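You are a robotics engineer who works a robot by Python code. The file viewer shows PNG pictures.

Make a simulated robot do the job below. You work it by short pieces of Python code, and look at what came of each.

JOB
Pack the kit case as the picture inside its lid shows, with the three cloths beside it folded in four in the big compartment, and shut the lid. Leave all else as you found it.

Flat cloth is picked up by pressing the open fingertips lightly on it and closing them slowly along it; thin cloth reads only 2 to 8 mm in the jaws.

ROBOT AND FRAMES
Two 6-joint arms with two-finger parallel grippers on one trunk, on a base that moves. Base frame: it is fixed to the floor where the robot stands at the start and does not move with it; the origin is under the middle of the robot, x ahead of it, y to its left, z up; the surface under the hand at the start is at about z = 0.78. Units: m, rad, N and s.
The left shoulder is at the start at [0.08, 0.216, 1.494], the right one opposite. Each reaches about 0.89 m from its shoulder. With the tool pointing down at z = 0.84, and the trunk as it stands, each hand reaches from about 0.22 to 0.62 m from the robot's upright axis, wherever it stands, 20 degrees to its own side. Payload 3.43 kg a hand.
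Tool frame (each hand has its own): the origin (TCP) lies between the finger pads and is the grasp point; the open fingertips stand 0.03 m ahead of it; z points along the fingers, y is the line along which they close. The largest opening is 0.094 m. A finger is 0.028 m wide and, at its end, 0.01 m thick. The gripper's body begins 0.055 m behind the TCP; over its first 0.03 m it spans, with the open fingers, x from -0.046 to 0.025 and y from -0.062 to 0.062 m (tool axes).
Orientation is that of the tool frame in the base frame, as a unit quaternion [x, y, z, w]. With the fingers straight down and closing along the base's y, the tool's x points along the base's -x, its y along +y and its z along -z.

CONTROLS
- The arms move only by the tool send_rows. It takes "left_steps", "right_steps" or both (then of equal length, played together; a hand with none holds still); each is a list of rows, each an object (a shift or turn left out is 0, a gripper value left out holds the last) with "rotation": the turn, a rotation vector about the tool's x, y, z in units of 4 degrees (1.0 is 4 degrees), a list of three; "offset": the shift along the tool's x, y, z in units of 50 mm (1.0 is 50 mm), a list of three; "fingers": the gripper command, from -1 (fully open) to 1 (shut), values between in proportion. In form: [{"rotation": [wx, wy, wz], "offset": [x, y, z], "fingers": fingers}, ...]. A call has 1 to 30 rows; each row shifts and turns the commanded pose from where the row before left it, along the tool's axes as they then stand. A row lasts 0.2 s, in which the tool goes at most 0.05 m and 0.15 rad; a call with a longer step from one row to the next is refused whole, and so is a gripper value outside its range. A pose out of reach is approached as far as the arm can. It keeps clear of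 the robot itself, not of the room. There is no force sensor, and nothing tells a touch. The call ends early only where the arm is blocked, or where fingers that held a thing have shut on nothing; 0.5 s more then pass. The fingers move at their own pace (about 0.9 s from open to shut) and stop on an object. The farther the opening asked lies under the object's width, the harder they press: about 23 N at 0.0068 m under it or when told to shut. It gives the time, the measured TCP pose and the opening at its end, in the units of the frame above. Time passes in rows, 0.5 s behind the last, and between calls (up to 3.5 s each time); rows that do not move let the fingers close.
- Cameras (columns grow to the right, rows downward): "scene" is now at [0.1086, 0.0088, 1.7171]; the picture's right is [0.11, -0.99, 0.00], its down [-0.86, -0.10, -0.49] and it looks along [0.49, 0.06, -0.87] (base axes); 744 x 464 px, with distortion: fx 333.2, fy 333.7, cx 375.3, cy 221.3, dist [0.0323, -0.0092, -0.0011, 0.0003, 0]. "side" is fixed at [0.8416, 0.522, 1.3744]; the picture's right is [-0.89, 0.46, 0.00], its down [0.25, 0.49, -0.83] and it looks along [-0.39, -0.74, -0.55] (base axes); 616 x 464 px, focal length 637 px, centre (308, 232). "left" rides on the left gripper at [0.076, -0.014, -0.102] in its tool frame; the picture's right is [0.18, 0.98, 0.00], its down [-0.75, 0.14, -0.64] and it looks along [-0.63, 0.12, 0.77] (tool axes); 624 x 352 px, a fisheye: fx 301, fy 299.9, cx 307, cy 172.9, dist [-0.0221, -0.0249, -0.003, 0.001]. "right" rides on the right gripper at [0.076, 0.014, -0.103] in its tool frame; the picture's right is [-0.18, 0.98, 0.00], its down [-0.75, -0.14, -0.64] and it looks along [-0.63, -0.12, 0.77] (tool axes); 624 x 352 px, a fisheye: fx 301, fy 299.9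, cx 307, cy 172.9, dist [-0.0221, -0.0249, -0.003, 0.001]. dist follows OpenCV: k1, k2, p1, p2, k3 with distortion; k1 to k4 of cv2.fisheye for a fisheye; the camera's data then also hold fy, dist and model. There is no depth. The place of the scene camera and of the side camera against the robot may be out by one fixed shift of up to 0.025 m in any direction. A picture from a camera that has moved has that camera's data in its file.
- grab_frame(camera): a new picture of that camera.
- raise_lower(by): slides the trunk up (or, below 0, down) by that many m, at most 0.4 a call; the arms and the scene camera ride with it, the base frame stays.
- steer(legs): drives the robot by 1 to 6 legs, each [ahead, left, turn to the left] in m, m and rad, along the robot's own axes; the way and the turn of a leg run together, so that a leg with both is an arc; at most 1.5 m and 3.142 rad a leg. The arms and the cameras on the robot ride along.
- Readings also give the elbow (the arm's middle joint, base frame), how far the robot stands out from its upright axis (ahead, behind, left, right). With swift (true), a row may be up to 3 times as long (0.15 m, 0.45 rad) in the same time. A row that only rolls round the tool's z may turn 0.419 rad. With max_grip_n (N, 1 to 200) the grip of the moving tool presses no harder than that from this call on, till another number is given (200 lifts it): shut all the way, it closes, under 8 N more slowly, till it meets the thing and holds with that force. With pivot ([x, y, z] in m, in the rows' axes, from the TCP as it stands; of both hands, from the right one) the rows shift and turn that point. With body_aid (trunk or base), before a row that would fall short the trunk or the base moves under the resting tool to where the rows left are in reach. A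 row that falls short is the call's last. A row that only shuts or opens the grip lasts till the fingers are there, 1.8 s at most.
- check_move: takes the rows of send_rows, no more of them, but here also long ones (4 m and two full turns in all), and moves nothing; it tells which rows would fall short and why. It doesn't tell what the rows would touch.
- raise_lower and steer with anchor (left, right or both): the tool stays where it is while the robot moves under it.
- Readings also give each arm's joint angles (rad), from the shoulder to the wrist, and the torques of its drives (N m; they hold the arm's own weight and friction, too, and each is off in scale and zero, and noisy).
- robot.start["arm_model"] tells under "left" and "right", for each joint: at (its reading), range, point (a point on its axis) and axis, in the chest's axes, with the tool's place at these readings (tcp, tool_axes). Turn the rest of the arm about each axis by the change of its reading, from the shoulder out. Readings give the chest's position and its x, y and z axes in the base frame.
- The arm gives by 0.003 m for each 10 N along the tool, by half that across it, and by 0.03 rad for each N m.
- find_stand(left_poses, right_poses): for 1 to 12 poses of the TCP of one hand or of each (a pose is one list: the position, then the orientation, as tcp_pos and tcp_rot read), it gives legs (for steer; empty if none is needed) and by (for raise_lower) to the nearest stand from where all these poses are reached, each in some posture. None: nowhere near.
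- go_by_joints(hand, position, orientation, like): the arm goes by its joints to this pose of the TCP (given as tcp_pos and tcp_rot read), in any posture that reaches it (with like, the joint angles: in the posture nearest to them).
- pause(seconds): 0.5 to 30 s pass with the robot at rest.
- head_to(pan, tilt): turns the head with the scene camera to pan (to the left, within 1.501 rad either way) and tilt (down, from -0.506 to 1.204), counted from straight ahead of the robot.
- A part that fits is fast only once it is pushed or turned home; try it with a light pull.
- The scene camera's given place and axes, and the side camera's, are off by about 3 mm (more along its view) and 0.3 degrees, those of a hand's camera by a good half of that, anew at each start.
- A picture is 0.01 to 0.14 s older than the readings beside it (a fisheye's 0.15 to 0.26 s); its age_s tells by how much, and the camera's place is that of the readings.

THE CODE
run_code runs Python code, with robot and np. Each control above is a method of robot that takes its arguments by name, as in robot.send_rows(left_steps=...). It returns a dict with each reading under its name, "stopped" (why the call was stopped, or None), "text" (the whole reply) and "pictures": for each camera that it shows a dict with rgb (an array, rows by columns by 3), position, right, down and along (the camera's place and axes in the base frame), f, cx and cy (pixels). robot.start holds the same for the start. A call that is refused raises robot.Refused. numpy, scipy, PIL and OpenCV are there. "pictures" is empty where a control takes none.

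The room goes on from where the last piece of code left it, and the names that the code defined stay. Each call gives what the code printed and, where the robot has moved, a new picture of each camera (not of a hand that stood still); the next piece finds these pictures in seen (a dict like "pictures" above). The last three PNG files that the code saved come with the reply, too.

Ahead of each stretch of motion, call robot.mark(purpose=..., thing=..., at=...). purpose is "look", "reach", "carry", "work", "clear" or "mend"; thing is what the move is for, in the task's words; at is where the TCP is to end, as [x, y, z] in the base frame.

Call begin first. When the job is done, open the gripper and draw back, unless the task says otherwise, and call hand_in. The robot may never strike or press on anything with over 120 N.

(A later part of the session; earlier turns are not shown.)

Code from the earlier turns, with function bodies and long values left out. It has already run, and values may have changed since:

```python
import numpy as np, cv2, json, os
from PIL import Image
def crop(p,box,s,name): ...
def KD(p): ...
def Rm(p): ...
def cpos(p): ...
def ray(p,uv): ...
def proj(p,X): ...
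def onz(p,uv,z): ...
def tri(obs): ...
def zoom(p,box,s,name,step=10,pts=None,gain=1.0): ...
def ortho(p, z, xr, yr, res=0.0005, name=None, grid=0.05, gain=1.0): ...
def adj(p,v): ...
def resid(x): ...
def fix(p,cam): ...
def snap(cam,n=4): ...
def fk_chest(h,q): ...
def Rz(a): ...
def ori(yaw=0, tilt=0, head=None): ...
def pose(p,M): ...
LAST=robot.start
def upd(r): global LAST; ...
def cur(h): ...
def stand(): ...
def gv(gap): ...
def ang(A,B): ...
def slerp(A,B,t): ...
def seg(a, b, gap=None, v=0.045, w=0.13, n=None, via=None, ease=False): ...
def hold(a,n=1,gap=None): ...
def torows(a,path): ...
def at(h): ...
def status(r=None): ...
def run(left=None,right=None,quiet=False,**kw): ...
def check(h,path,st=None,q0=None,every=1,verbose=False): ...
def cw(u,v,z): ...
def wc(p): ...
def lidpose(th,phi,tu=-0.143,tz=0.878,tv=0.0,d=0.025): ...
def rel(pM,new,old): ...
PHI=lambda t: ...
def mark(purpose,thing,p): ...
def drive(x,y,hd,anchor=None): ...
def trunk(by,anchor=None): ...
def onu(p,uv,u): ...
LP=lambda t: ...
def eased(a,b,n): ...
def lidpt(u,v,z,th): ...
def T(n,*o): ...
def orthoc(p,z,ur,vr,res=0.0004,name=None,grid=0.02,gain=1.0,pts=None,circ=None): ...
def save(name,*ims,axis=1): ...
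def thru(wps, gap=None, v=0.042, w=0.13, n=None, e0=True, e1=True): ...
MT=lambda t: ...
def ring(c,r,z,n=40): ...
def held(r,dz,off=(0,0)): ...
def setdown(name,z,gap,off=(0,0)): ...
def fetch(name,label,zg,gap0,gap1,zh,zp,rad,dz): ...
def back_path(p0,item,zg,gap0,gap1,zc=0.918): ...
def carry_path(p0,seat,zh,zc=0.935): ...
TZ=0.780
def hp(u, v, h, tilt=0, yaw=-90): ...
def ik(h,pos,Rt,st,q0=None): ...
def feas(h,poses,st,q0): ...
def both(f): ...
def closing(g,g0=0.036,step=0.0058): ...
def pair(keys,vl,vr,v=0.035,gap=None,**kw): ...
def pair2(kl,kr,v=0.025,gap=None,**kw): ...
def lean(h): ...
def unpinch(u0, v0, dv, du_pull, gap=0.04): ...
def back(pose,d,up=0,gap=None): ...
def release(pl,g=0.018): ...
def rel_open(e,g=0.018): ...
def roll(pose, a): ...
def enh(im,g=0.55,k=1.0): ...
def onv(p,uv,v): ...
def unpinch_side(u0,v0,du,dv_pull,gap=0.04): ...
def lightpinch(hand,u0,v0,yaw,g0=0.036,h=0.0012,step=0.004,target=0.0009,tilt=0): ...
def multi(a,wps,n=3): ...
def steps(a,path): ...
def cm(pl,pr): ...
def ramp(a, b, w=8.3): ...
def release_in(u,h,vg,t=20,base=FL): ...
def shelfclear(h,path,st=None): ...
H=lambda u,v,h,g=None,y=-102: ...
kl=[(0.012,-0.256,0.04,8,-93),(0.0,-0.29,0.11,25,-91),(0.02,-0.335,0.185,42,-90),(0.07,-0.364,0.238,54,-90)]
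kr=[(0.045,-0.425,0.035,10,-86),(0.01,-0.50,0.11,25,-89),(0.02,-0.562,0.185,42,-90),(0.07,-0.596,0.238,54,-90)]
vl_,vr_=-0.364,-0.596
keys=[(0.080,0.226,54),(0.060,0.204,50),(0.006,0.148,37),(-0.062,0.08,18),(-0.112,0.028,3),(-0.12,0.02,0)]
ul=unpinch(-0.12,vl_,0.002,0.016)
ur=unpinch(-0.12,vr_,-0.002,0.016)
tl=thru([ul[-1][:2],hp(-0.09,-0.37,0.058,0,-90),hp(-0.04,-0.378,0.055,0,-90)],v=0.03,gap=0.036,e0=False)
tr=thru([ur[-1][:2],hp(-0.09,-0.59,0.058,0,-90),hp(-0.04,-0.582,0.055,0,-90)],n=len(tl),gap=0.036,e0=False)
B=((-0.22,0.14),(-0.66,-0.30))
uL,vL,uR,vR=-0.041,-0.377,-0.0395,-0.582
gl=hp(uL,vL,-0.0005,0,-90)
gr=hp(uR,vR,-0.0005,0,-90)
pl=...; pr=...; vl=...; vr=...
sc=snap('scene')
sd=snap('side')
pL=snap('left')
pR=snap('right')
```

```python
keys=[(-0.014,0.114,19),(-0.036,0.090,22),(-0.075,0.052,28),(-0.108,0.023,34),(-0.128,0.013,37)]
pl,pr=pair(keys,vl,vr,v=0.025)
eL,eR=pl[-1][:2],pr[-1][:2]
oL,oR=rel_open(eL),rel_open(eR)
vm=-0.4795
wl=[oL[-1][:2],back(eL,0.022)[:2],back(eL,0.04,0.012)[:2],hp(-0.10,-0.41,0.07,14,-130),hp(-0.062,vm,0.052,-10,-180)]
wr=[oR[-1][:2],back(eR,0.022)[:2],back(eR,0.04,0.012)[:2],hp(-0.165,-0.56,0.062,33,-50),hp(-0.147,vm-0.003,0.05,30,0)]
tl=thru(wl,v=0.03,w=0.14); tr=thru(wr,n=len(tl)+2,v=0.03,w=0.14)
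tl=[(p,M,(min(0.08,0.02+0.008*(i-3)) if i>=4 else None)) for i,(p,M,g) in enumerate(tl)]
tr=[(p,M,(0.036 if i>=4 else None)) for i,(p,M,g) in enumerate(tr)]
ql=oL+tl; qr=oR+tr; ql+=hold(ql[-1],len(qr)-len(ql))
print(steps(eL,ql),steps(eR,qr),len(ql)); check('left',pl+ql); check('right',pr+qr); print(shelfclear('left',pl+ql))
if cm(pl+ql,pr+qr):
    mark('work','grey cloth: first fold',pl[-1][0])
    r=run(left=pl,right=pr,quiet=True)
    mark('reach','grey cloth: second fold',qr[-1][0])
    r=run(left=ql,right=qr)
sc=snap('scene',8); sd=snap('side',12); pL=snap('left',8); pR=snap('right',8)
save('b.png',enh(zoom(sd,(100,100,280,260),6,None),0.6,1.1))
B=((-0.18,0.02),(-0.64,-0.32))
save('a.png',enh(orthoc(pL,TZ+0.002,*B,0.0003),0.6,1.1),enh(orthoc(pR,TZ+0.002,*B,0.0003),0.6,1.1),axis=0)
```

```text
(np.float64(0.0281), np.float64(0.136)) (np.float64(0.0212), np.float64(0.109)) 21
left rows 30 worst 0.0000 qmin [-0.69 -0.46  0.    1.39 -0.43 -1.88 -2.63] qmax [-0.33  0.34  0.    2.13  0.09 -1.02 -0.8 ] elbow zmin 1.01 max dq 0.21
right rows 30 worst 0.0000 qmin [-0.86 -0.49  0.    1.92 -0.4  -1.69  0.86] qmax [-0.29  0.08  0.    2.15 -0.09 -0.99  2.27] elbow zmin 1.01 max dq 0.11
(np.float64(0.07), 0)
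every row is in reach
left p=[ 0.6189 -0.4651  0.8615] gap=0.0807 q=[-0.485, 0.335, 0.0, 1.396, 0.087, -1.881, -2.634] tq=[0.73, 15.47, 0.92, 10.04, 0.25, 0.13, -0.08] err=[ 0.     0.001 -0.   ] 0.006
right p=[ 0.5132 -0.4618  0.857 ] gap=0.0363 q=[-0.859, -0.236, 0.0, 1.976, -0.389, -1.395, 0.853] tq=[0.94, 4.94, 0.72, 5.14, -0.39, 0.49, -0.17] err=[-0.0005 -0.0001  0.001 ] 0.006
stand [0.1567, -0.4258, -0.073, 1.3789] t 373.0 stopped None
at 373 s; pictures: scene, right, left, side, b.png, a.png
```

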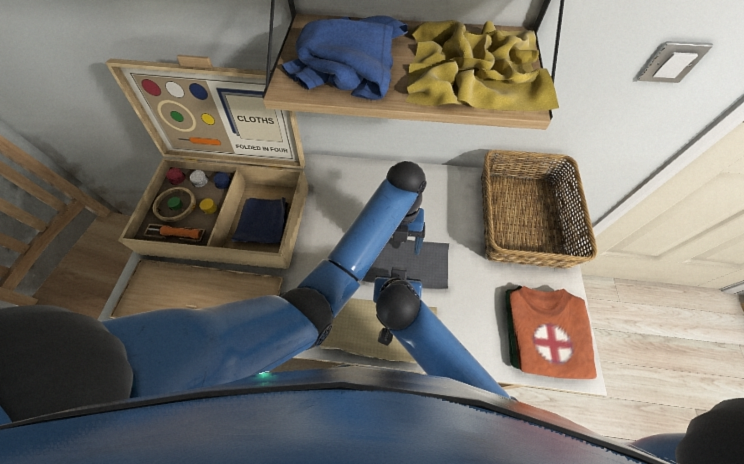

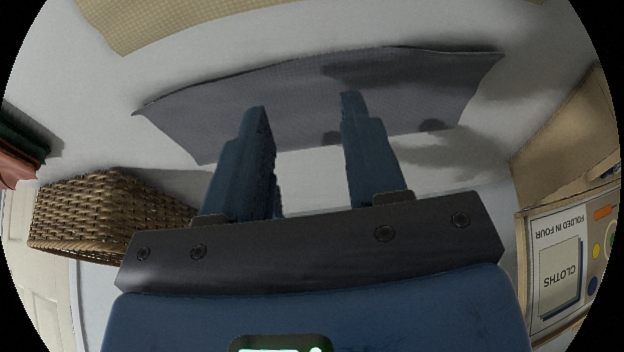

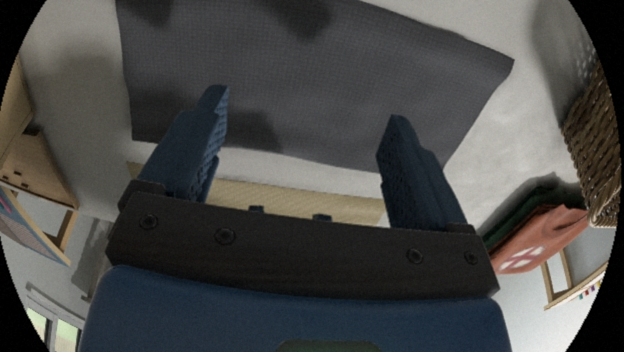

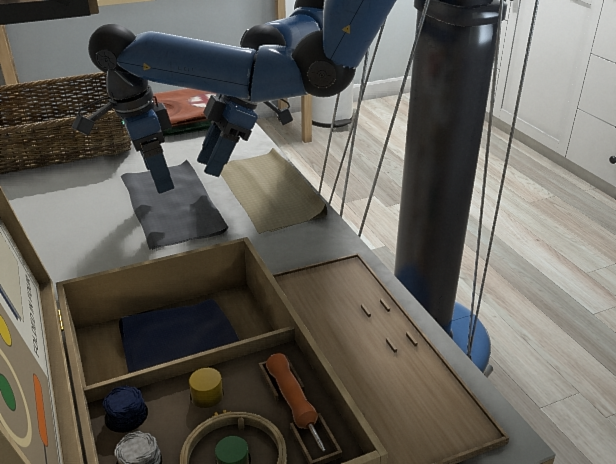

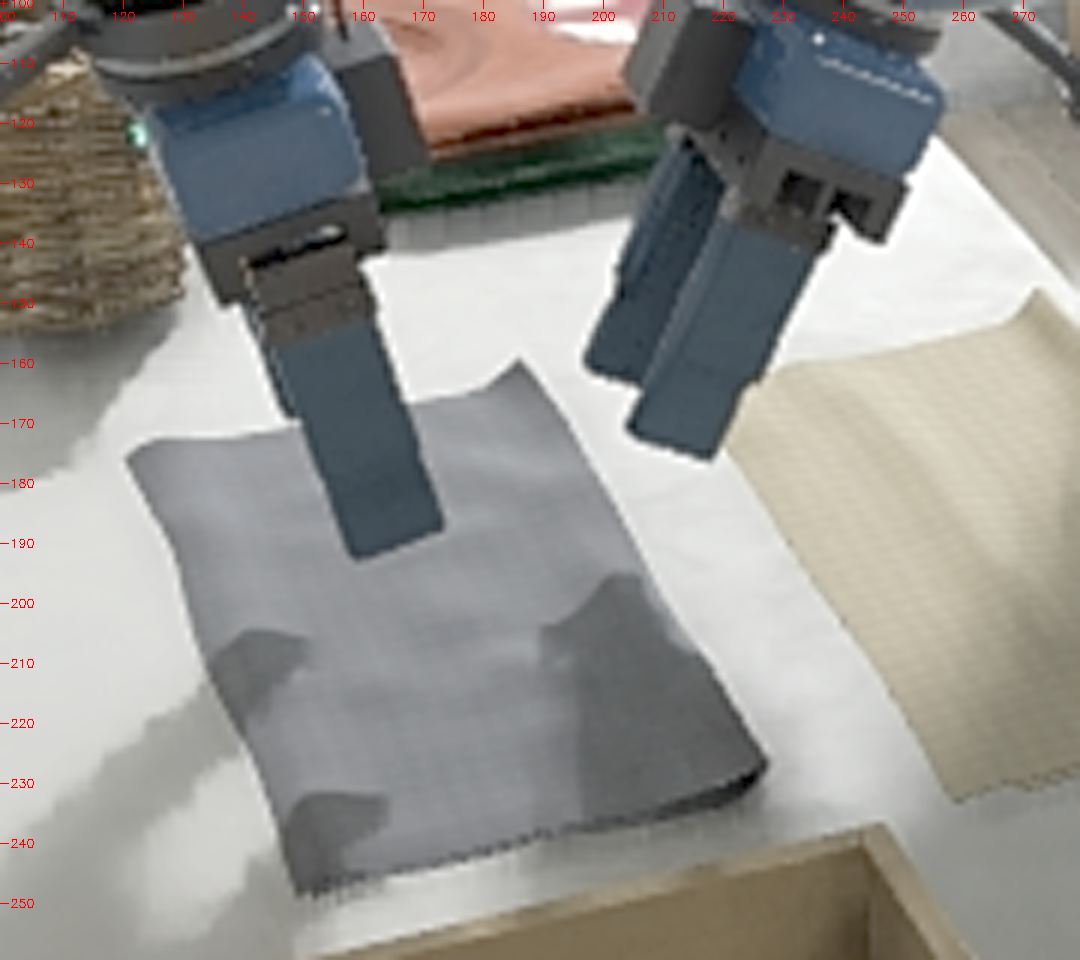

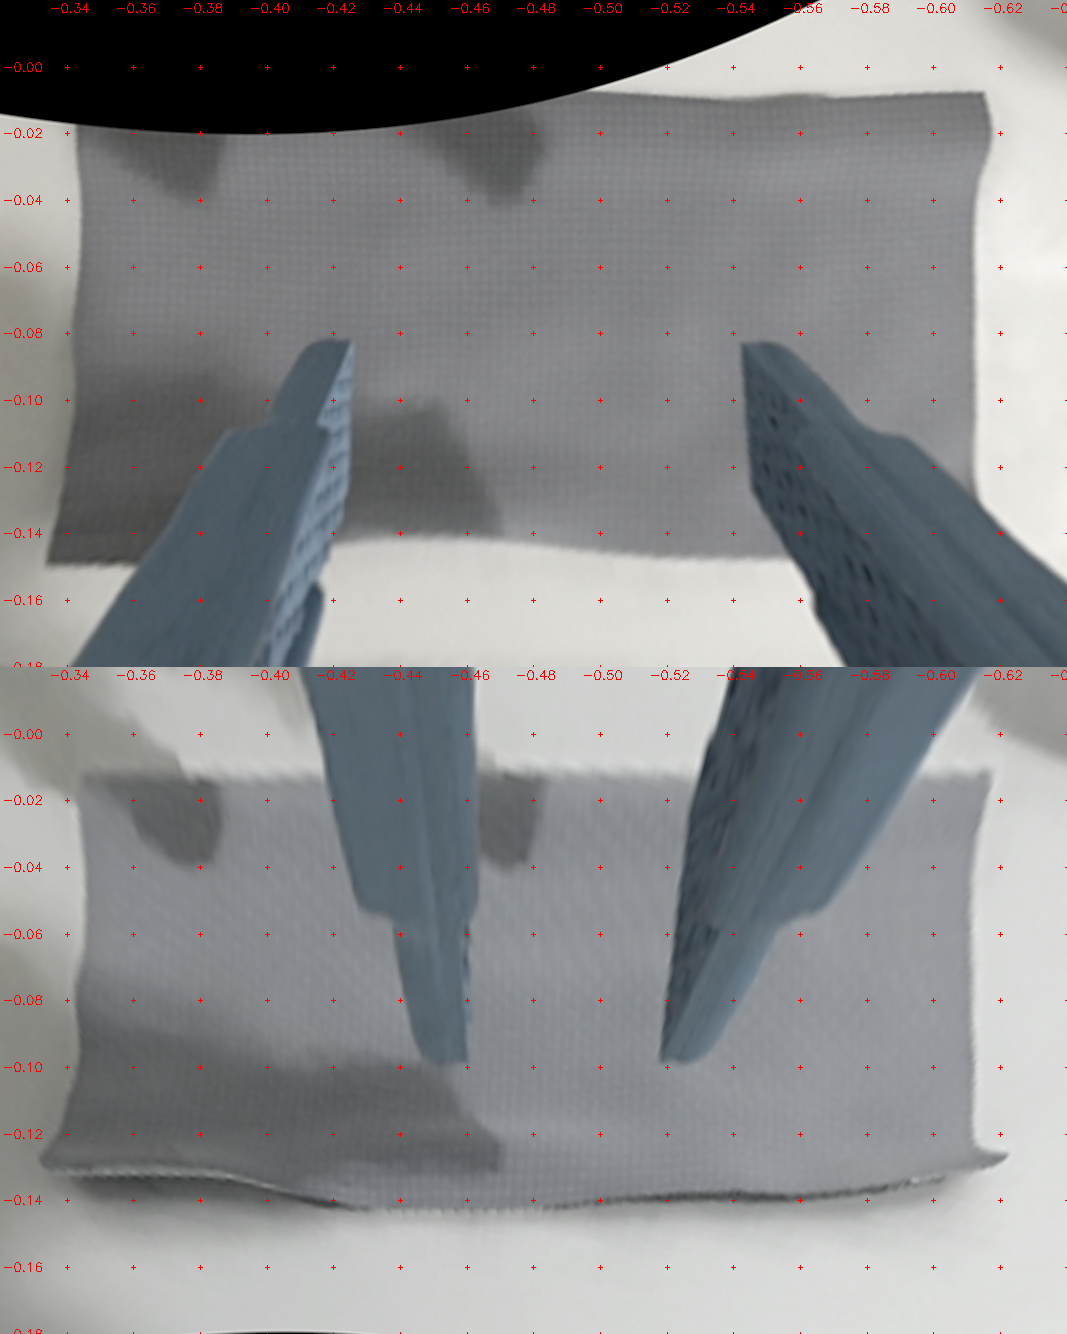

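```python
v0=-0.478
g=hp(-0.114,v0,0.0068,30,0)
pr=thru([at('right'),hp(-0.121,v0,0.026,30,0),g],v=0.018)
mark('reach','grey cloth: middle of the folded edge',g[0])
if cm(hold(at('left'),len(pr)),pr):
    run(right=pr,quiet=True)
    e=cur('right')[0][2]-g[0][2]; print('z',cur('right')[0][2],'err',e,LAST['right_joint torques'])
    if e<0.0014: g=(g[0]-np.array([0,0,0.001]),g[1])
    r=run(right=[(g[0],g[1],x) for x in np.arange(0.032,0.0115,-0.004)]+[(g[0],g[1],0.0)])
    if LAST['right_finger_gap']>0.0016:
        pr=thru([at('right'),hp(-0.114,v0,0.064,30,0)],v=0.013)
        mark('work','grey cloth: second fold',pr[-1][0])
        if cm(hold(at('left'),len(pr)),pr): r=run(right=pr)
sc=snap('scene',8); sd=snap('side',12); pL=snap('left',8); pR=snap('right',8)
save('b.png',enh(zoom(sd,(100,100,280,260),6,None),0.6,1.15))
save('a.png',enh(zoom(pL,(80,0,540,240),2,None,step=20),0.6,1.15),enh(zoom(pR,(80,0,540,240),2,None,step=20),0.6,1.15),axis=0)
```

```text
every row is in reach
z 0.8151 err 0.0023192378864668184 [0.23, 5.27, 0.85, 3.95, -0.35, 0.47, -0.11]
left p=[ 0.6186 -0.4651  0.8616] gap=0.0807 q=[-0.485, 0.335, 0.0, 1.398, 0.087, -1.881, -2.634] tq=[0.5, 16.23, 0.04, 10.26, 0.27, 0.03, -0.07] err=[-0.0003  0.001   0.0001] 0.006
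right p=[ 0.5468 -0.4592  0.8151] gap=0.0033 q=[-0.784, -0.162, 0.0, 1.778, -0.375, -1.25, 0.833] tq=[0.73, 5.17, 0.75, 3.73, -0.14, 0.17, -0.16] err=[-0.0002  0.0003  0.0023] 0.004
stand [0.1568, -0.4258, -0.073, 1.379] t 382.0 stopped None
every row is in reach
left p=[ 0.6187 -0.4651  0.8616] gap=0.0807 q=[-0.483, 0.335, 0.0, 1.398, 0.087, -1.881, -2.634] tq=[0.03, 16.35, 0.82, 10.02, 0.22, 0.06, -0.07] err=[-0.0002  0.001   0.0001] 0.006
right p=[ 0.5467 -0.4601  0.8715] gap=0.0022 q=[-0.78, -0.161, 0.0, 1.955, -0.358, -1.419, 0.763] tq=[0.82, 6.95, 0.9, 4.58, -0.46, 0.43, -0.17] err=[-0.0003 -0.0006  0.0015] 0.008
stand [0.1568, -0.4258, -0.073, 1.3789] t 383.5 stopped None
at 384 s; pictures: scene, right, side, b.png, a.png
```

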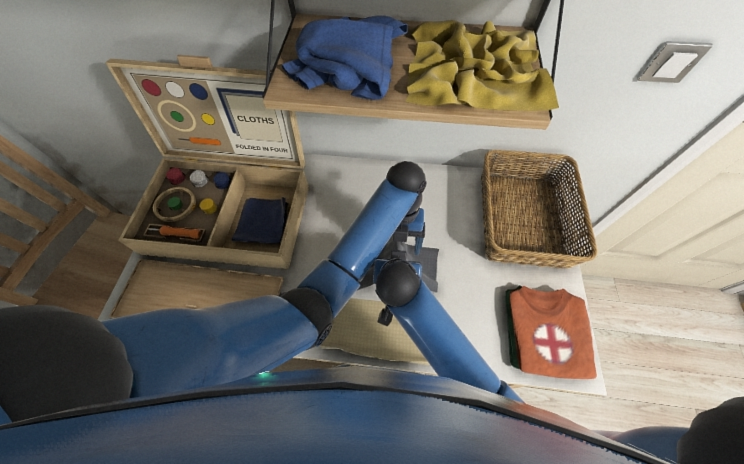

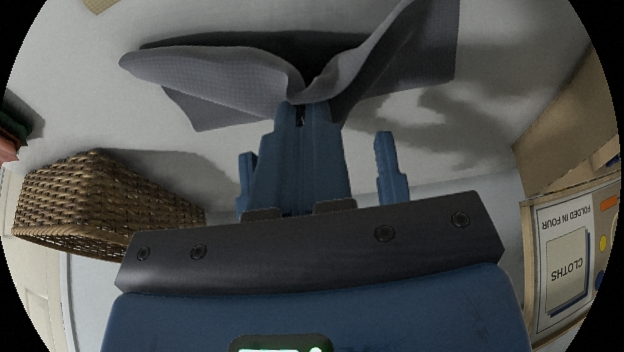

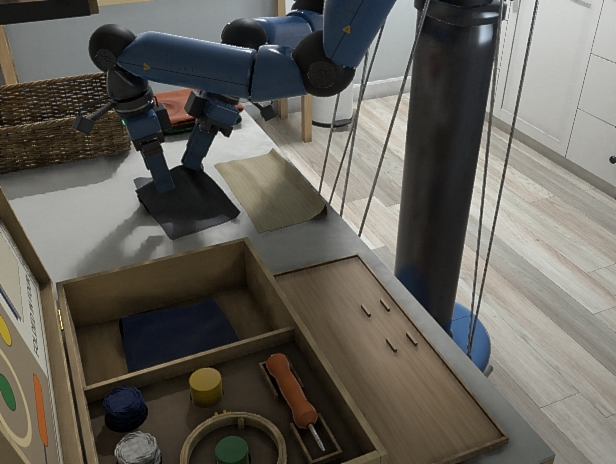

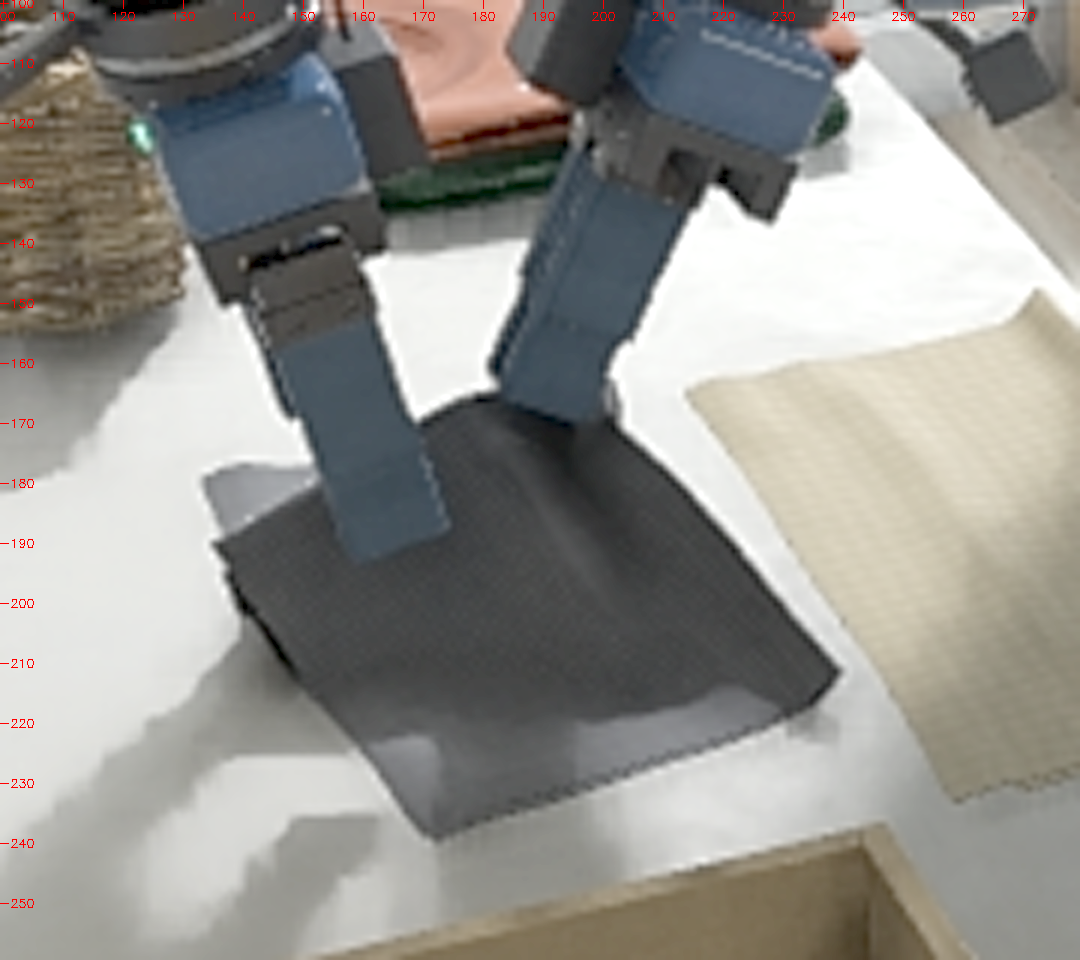

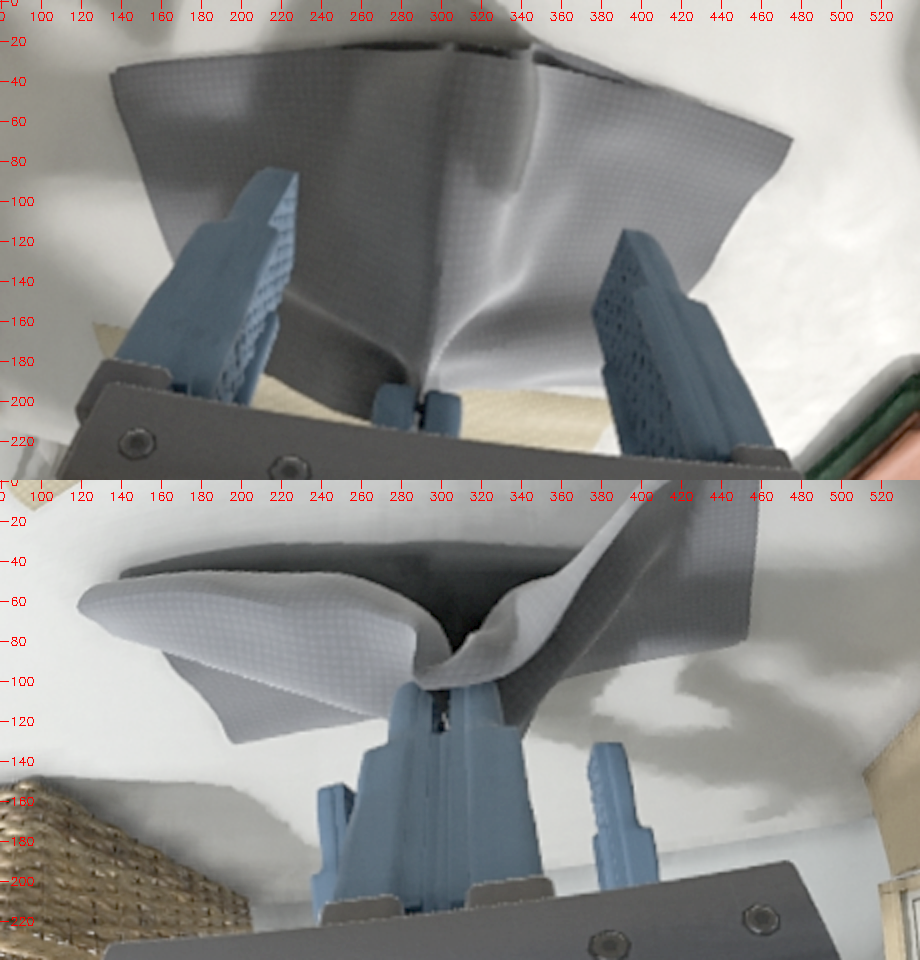

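```python
pr=thru([at('right'),hp(-0.114,v0,0.089,30,0)],v=0.012)
mark('work','grey cloth: second fold',pr[-1][0])
if cm(hold(at('left'),len(pr)),pr): r=run(right=pr)
sc=snap('scene',8); sd=snap('side',12); pL=snap('left',8); pR=snap('right',8)
save('b.png',enh(zoom(sd,(100,100,280,260),6,None),0.6,1.15))
save('a.png',enh(zoom(pL,(120,0,500,230),3,None,step=20),0.6,1.15))
save('c.png',enh(zoom(pR,(80,0,540,240),2,None,step=20),0.6,1.15))
```

```text
every row is in reach
left p=[ 0.6187 -0.4651  0.8616] gap=0.0807 q=[-0.485, 0.335, 0.0, 1.398, 0.087, -1.881, -2.634] tq=[1.14, 16.36, 0.44, 9.95, 0.27, 0.06, -0.1] err=[-0.0002  0.001   0.0001] 0.006
right p=[ 0.5471 -0.4604  0.8963] gap=0.0022 q=[-0.78, -0.15, 0.0, 2.023, -0.354, -1.491, 0.735] tq=[0.8, 7.01, 0.71, 4.81, -0.42, 0.42, -0.18] err=[ 0.0001 -0.0009  0.0013] 0.006
stand [0.1568, -0.4258, -0.073, 1.3789] t 384.6 stopped None
at 385 s; pictures: scene, right, side, b.png, a.png, c.png
```

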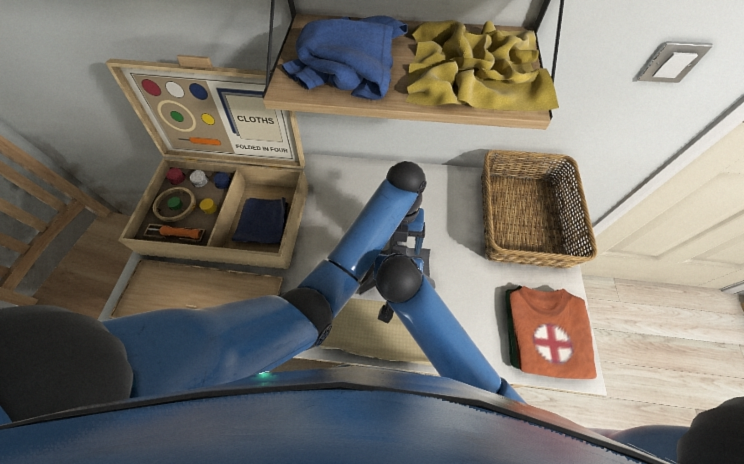

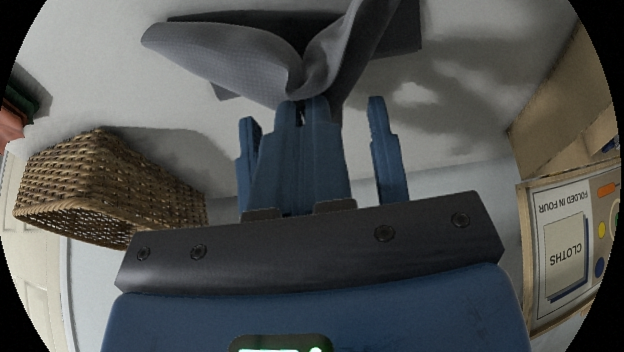

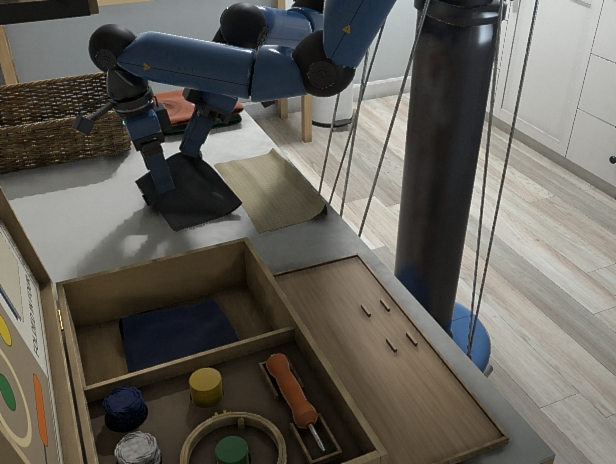

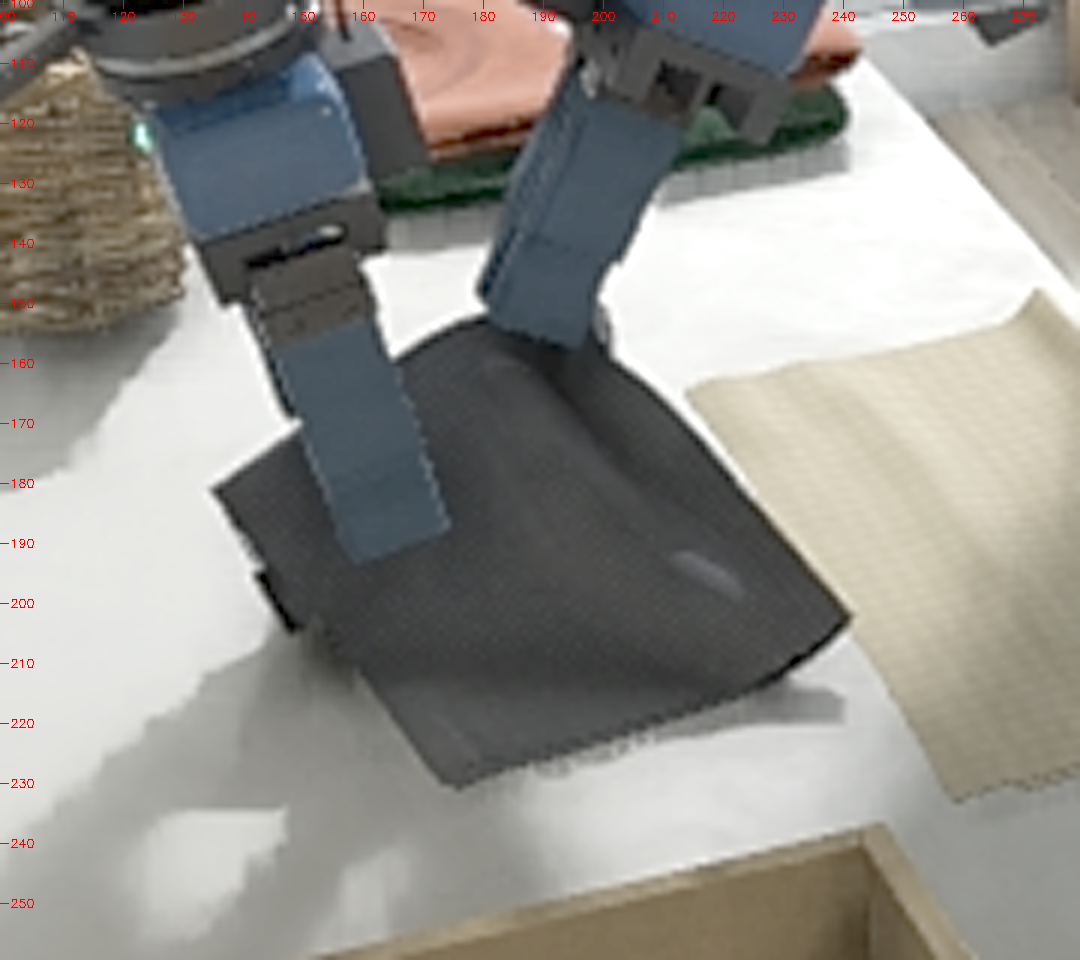

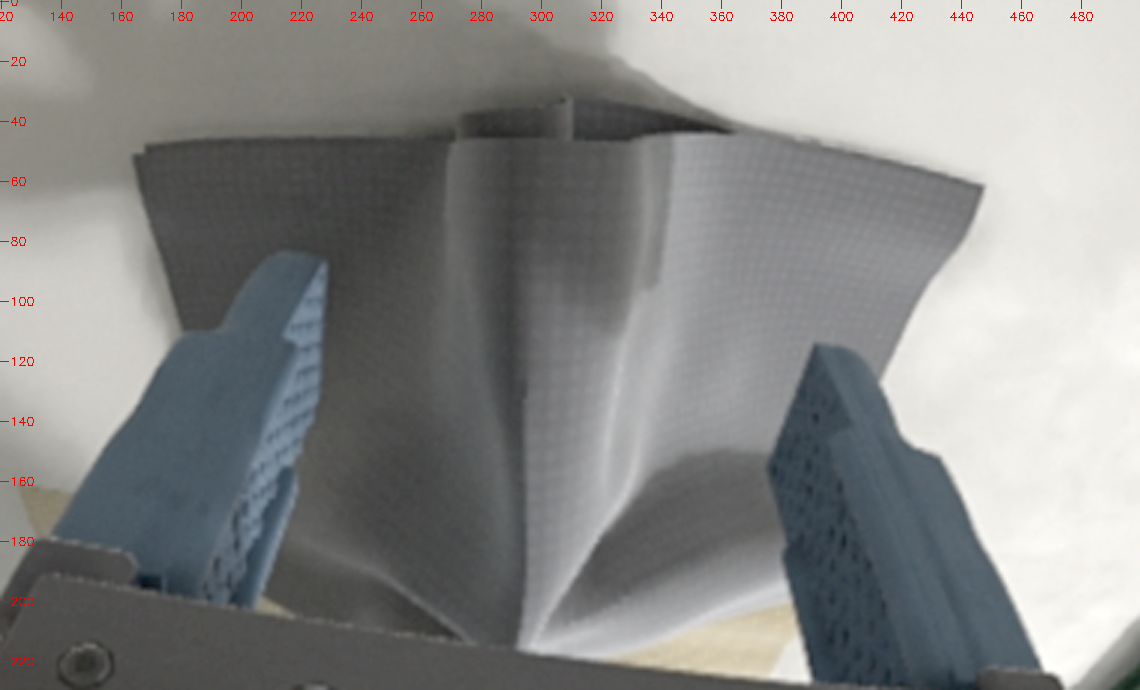

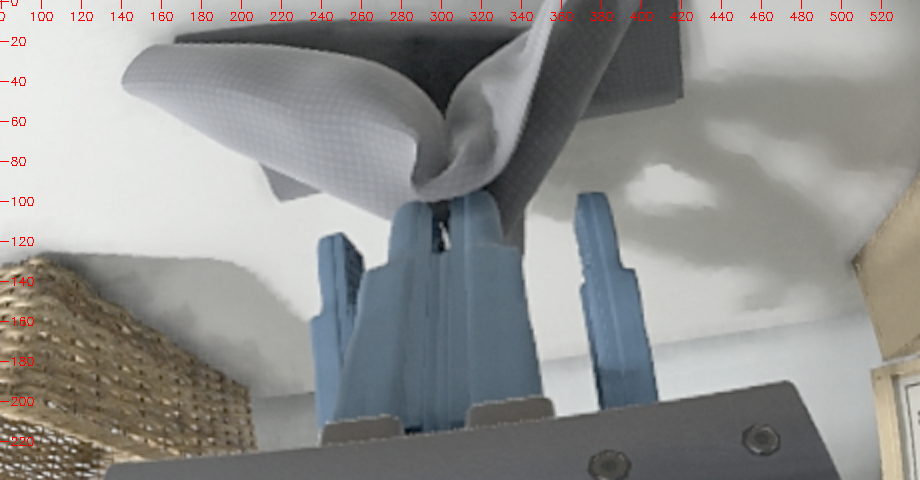

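```python
import inspect
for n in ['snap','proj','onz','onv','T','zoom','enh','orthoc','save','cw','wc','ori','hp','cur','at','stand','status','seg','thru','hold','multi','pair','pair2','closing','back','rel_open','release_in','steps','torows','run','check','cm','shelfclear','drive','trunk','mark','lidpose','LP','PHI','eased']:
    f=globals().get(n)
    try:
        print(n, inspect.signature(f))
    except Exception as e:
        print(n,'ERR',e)
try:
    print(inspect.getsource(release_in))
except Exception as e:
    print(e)
sc=snap('scene',3); sd=snap('side',3); pL=snap('left',3); pR=snap('right',3)
print(type(sc), sc.keys() if hasattr(sc,'keys') else None)
status()
```

```text
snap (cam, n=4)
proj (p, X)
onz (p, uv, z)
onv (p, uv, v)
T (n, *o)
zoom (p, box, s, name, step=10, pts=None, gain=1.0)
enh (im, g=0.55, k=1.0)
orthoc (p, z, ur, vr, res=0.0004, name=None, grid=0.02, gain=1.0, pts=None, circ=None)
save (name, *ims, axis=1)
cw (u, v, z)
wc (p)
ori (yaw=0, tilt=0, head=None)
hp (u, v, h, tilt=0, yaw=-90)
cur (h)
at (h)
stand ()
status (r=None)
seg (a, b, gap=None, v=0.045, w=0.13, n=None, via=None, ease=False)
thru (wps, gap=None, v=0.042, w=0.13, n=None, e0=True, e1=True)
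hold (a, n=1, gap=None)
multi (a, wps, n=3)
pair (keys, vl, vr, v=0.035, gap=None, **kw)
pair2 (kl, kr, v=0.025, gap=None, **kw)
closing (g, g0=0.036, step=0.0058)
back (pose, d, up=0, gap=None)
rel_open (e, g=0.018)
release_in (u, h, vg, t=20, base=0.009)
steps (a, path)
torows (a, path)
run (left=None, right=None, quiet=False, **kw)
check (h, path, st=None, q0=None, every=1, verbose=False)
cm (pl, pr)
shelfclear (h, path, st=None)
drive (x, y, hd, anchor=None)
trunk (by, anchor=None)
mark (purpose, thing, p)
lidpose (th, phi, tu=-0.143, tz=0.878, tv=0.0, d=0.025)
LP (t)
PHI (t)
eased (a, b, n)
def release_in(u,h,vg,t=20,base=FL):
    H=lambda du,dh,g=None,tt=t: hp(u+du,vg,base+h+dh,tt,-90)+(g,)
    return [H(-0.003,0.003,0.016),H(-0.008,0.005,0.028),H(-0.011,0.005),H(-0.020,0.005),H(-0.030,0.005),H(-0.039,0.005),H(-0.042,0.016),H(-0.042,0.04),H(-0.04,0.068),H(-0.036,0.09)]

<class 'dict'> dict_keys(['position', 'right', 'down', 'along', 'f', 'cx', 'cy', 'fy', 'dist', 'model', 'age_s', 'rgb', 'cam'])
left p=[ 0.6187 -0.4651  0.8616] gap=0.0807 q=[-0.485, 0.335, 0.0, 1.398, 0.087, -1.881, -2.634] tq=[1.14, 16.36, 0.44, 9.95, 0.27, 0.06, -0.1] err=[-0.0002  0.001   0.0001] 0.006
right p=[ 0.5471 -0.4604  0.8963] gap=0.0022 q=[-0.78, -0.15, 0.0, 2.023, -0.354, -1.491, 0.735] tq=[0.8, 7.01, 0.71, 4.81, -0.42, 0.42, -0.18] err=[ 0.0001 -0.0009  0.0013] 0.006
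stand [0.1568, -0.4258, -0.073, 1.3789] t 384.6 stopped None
at 385 s; pictures: none, as the robot has not moved
```

```python
from PIL import Image
zoom(sd,(60,90,320,300),4,'a.png',step=10)
zoom(pL,(150,0,470,240),3,'b.png',step=10)
zoom(pR,(150,0,470,260),3,'c.png',step=10)
print(at('left'),at('right'))
```

```text
(array([ 0.6189, -0.4661,  0.8615]), array([[ 0.9824, -0.0698, -0.1732],
       [-0.0687, -0.9976,  0.0121],
       [-0.1736, -0.    , -0.9848]])) (array([ 0.547 , -0.4595,  0.895 ]), array([[-0.8639,  0.0698,  0.4988],
       [ 0.0604,  0.9976, -0.0349],
       [-0.5   , -0.    , -0.866 ]]))
at 385 s; pictures: a.png, b.png, c.png
```

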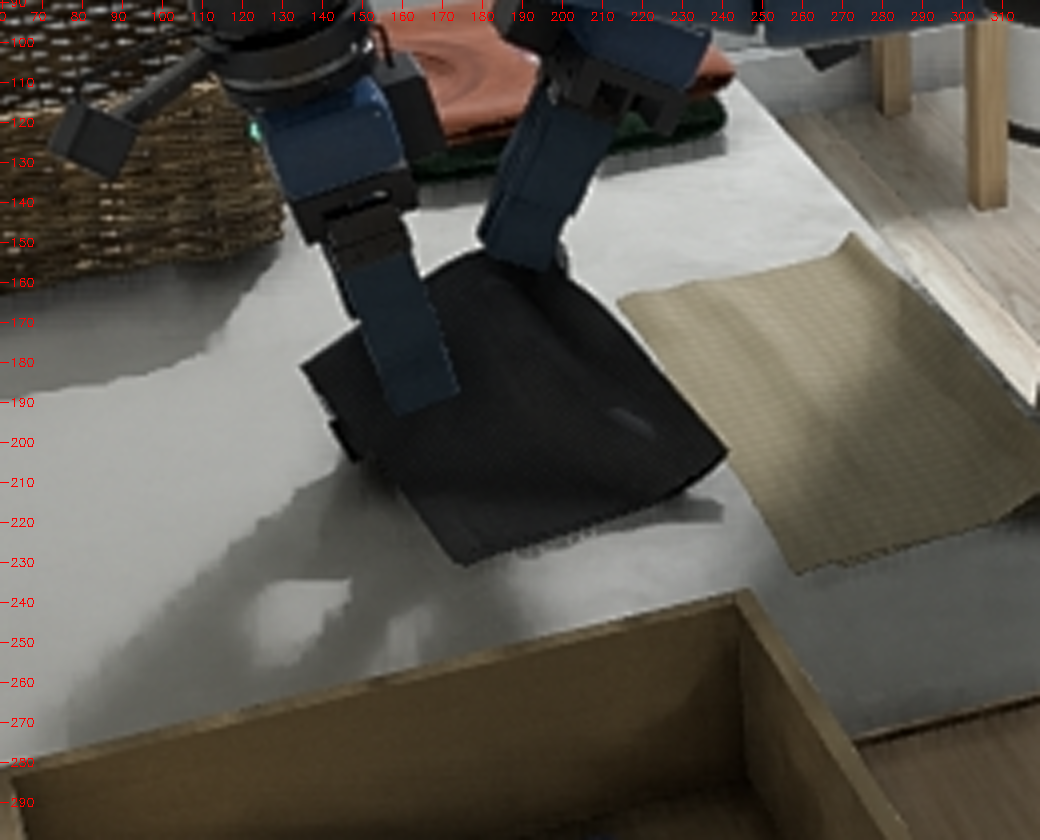

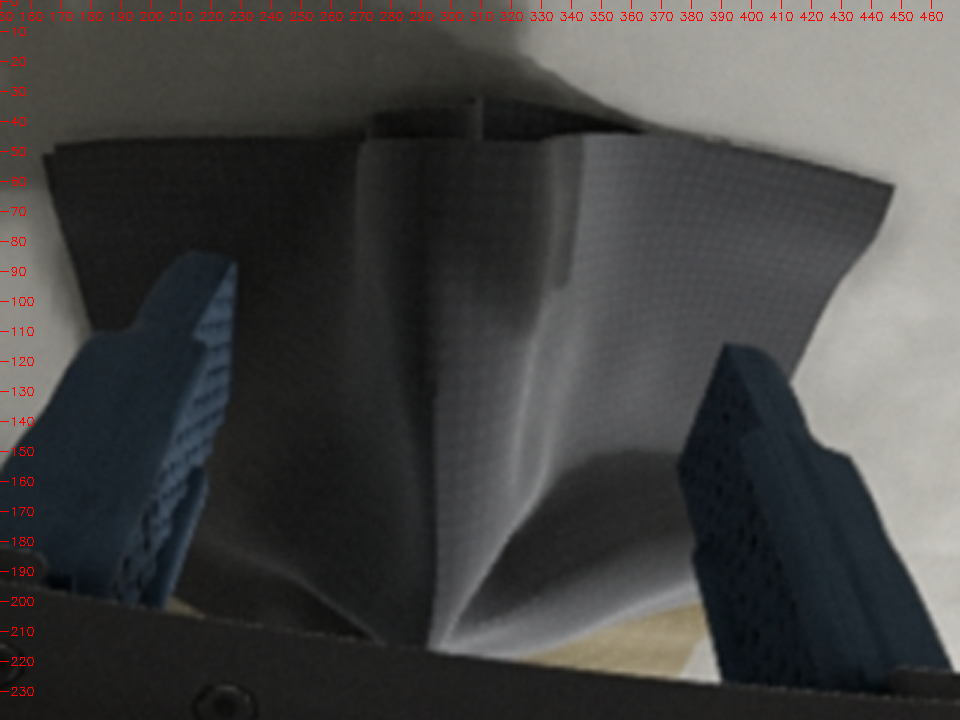

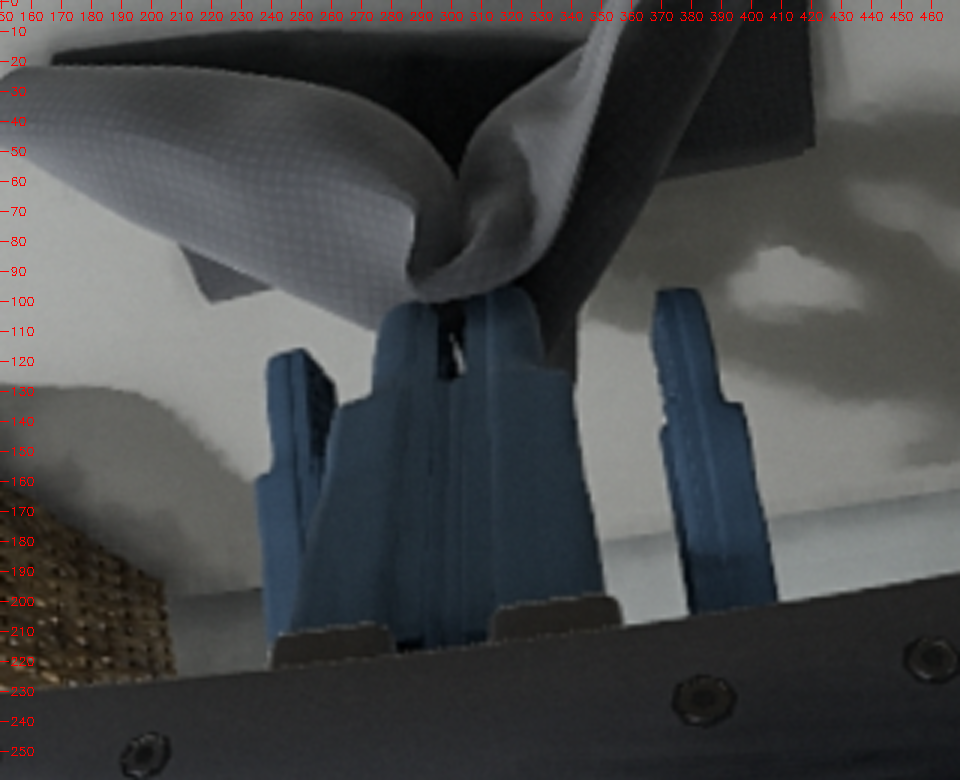

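```python
T('outer far',(sd,(135,181)),(pL,(305,46)))
T('outer far R edge',(sd,(135,181)),(pL,(270,47)))
T('outer far L edge',(sd,(135,181)),(pL,(343,45)))
T('inner far',(sd,(142,195)),(pL,(308,33)))
T('left far corner',(sd,(175,230.5)),(pL,(447,62)))
for px in [(135,181),(150,169),(165,160),(181,152),(142,195),(147,205)]:
    print(px,wc(onv(sd,px,-0.478)))
# left near corner
print(wc(onz(sd,(241,202),0.80)),wc(onz(sd,(241,202),0.81)))
a=enh(sd['rgb'][120:250,110:260],0.45,1.3)
Image.fromarray(a).resize((1050,910),Image.BICUBIC).save('a.png')
Image.fromarray(enh(pL['rgb'][0:240,140:470],0.55,1.2)).resize((990,720),Image.BICUBIC).save('b.png')
Image.fromarray(sc['rgb']).resize((1488,928),Image.BICUBIC).save('c.png')
```

```text
outer far [ 0.6576 -0.4589  0.8397] [-0.0186 -0.4696  0.8397] [[-0.8, 0.5], [-0.2, 3.9]]
outer far R edge [ 0.6597 -0.4456  0.847 ] [-0.0175 -0.4562  0.847 ] [[-0.6, 0.4], [-0.1, 3.1]]
outer far L edge [ 0.6553 -0.4753  0.8306] [-0.0198 -0.4862  0.8306] [[-1.2, 0.8], [-0.4, 5.3]]
inner far [ 0.6503 -0.46    0.8095] [-0.0259 -0.4713  0.8095] [[-1.1, 0.7], [-0.3, 4.2]]
left far corner [ 0.5533 -0.6622  0.5889] [-0.1085 -0.6798  0.5889] [[-0.8, 0.6], [-0.2, 1.5]]
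(135, 181) [-0.6943 -0.536   0.8361]
(150, 169) [-0.7222 -0.538   0.8532]
(165, 160) [-0.7495 -0.5399  0.8647]
(181, 152) [-0.7783 -0.5419  0.8741]
(142, 195) [-0.7019 -0.5366  0.8067]
(147, 205) [-0.7076 -0.537   0.7851]
[-0.1817 -0.3969  0.8   ] [-0.1769 -0.3806  0.81  ]
at 385 s; pictures: a.png, b.png, c.png
```

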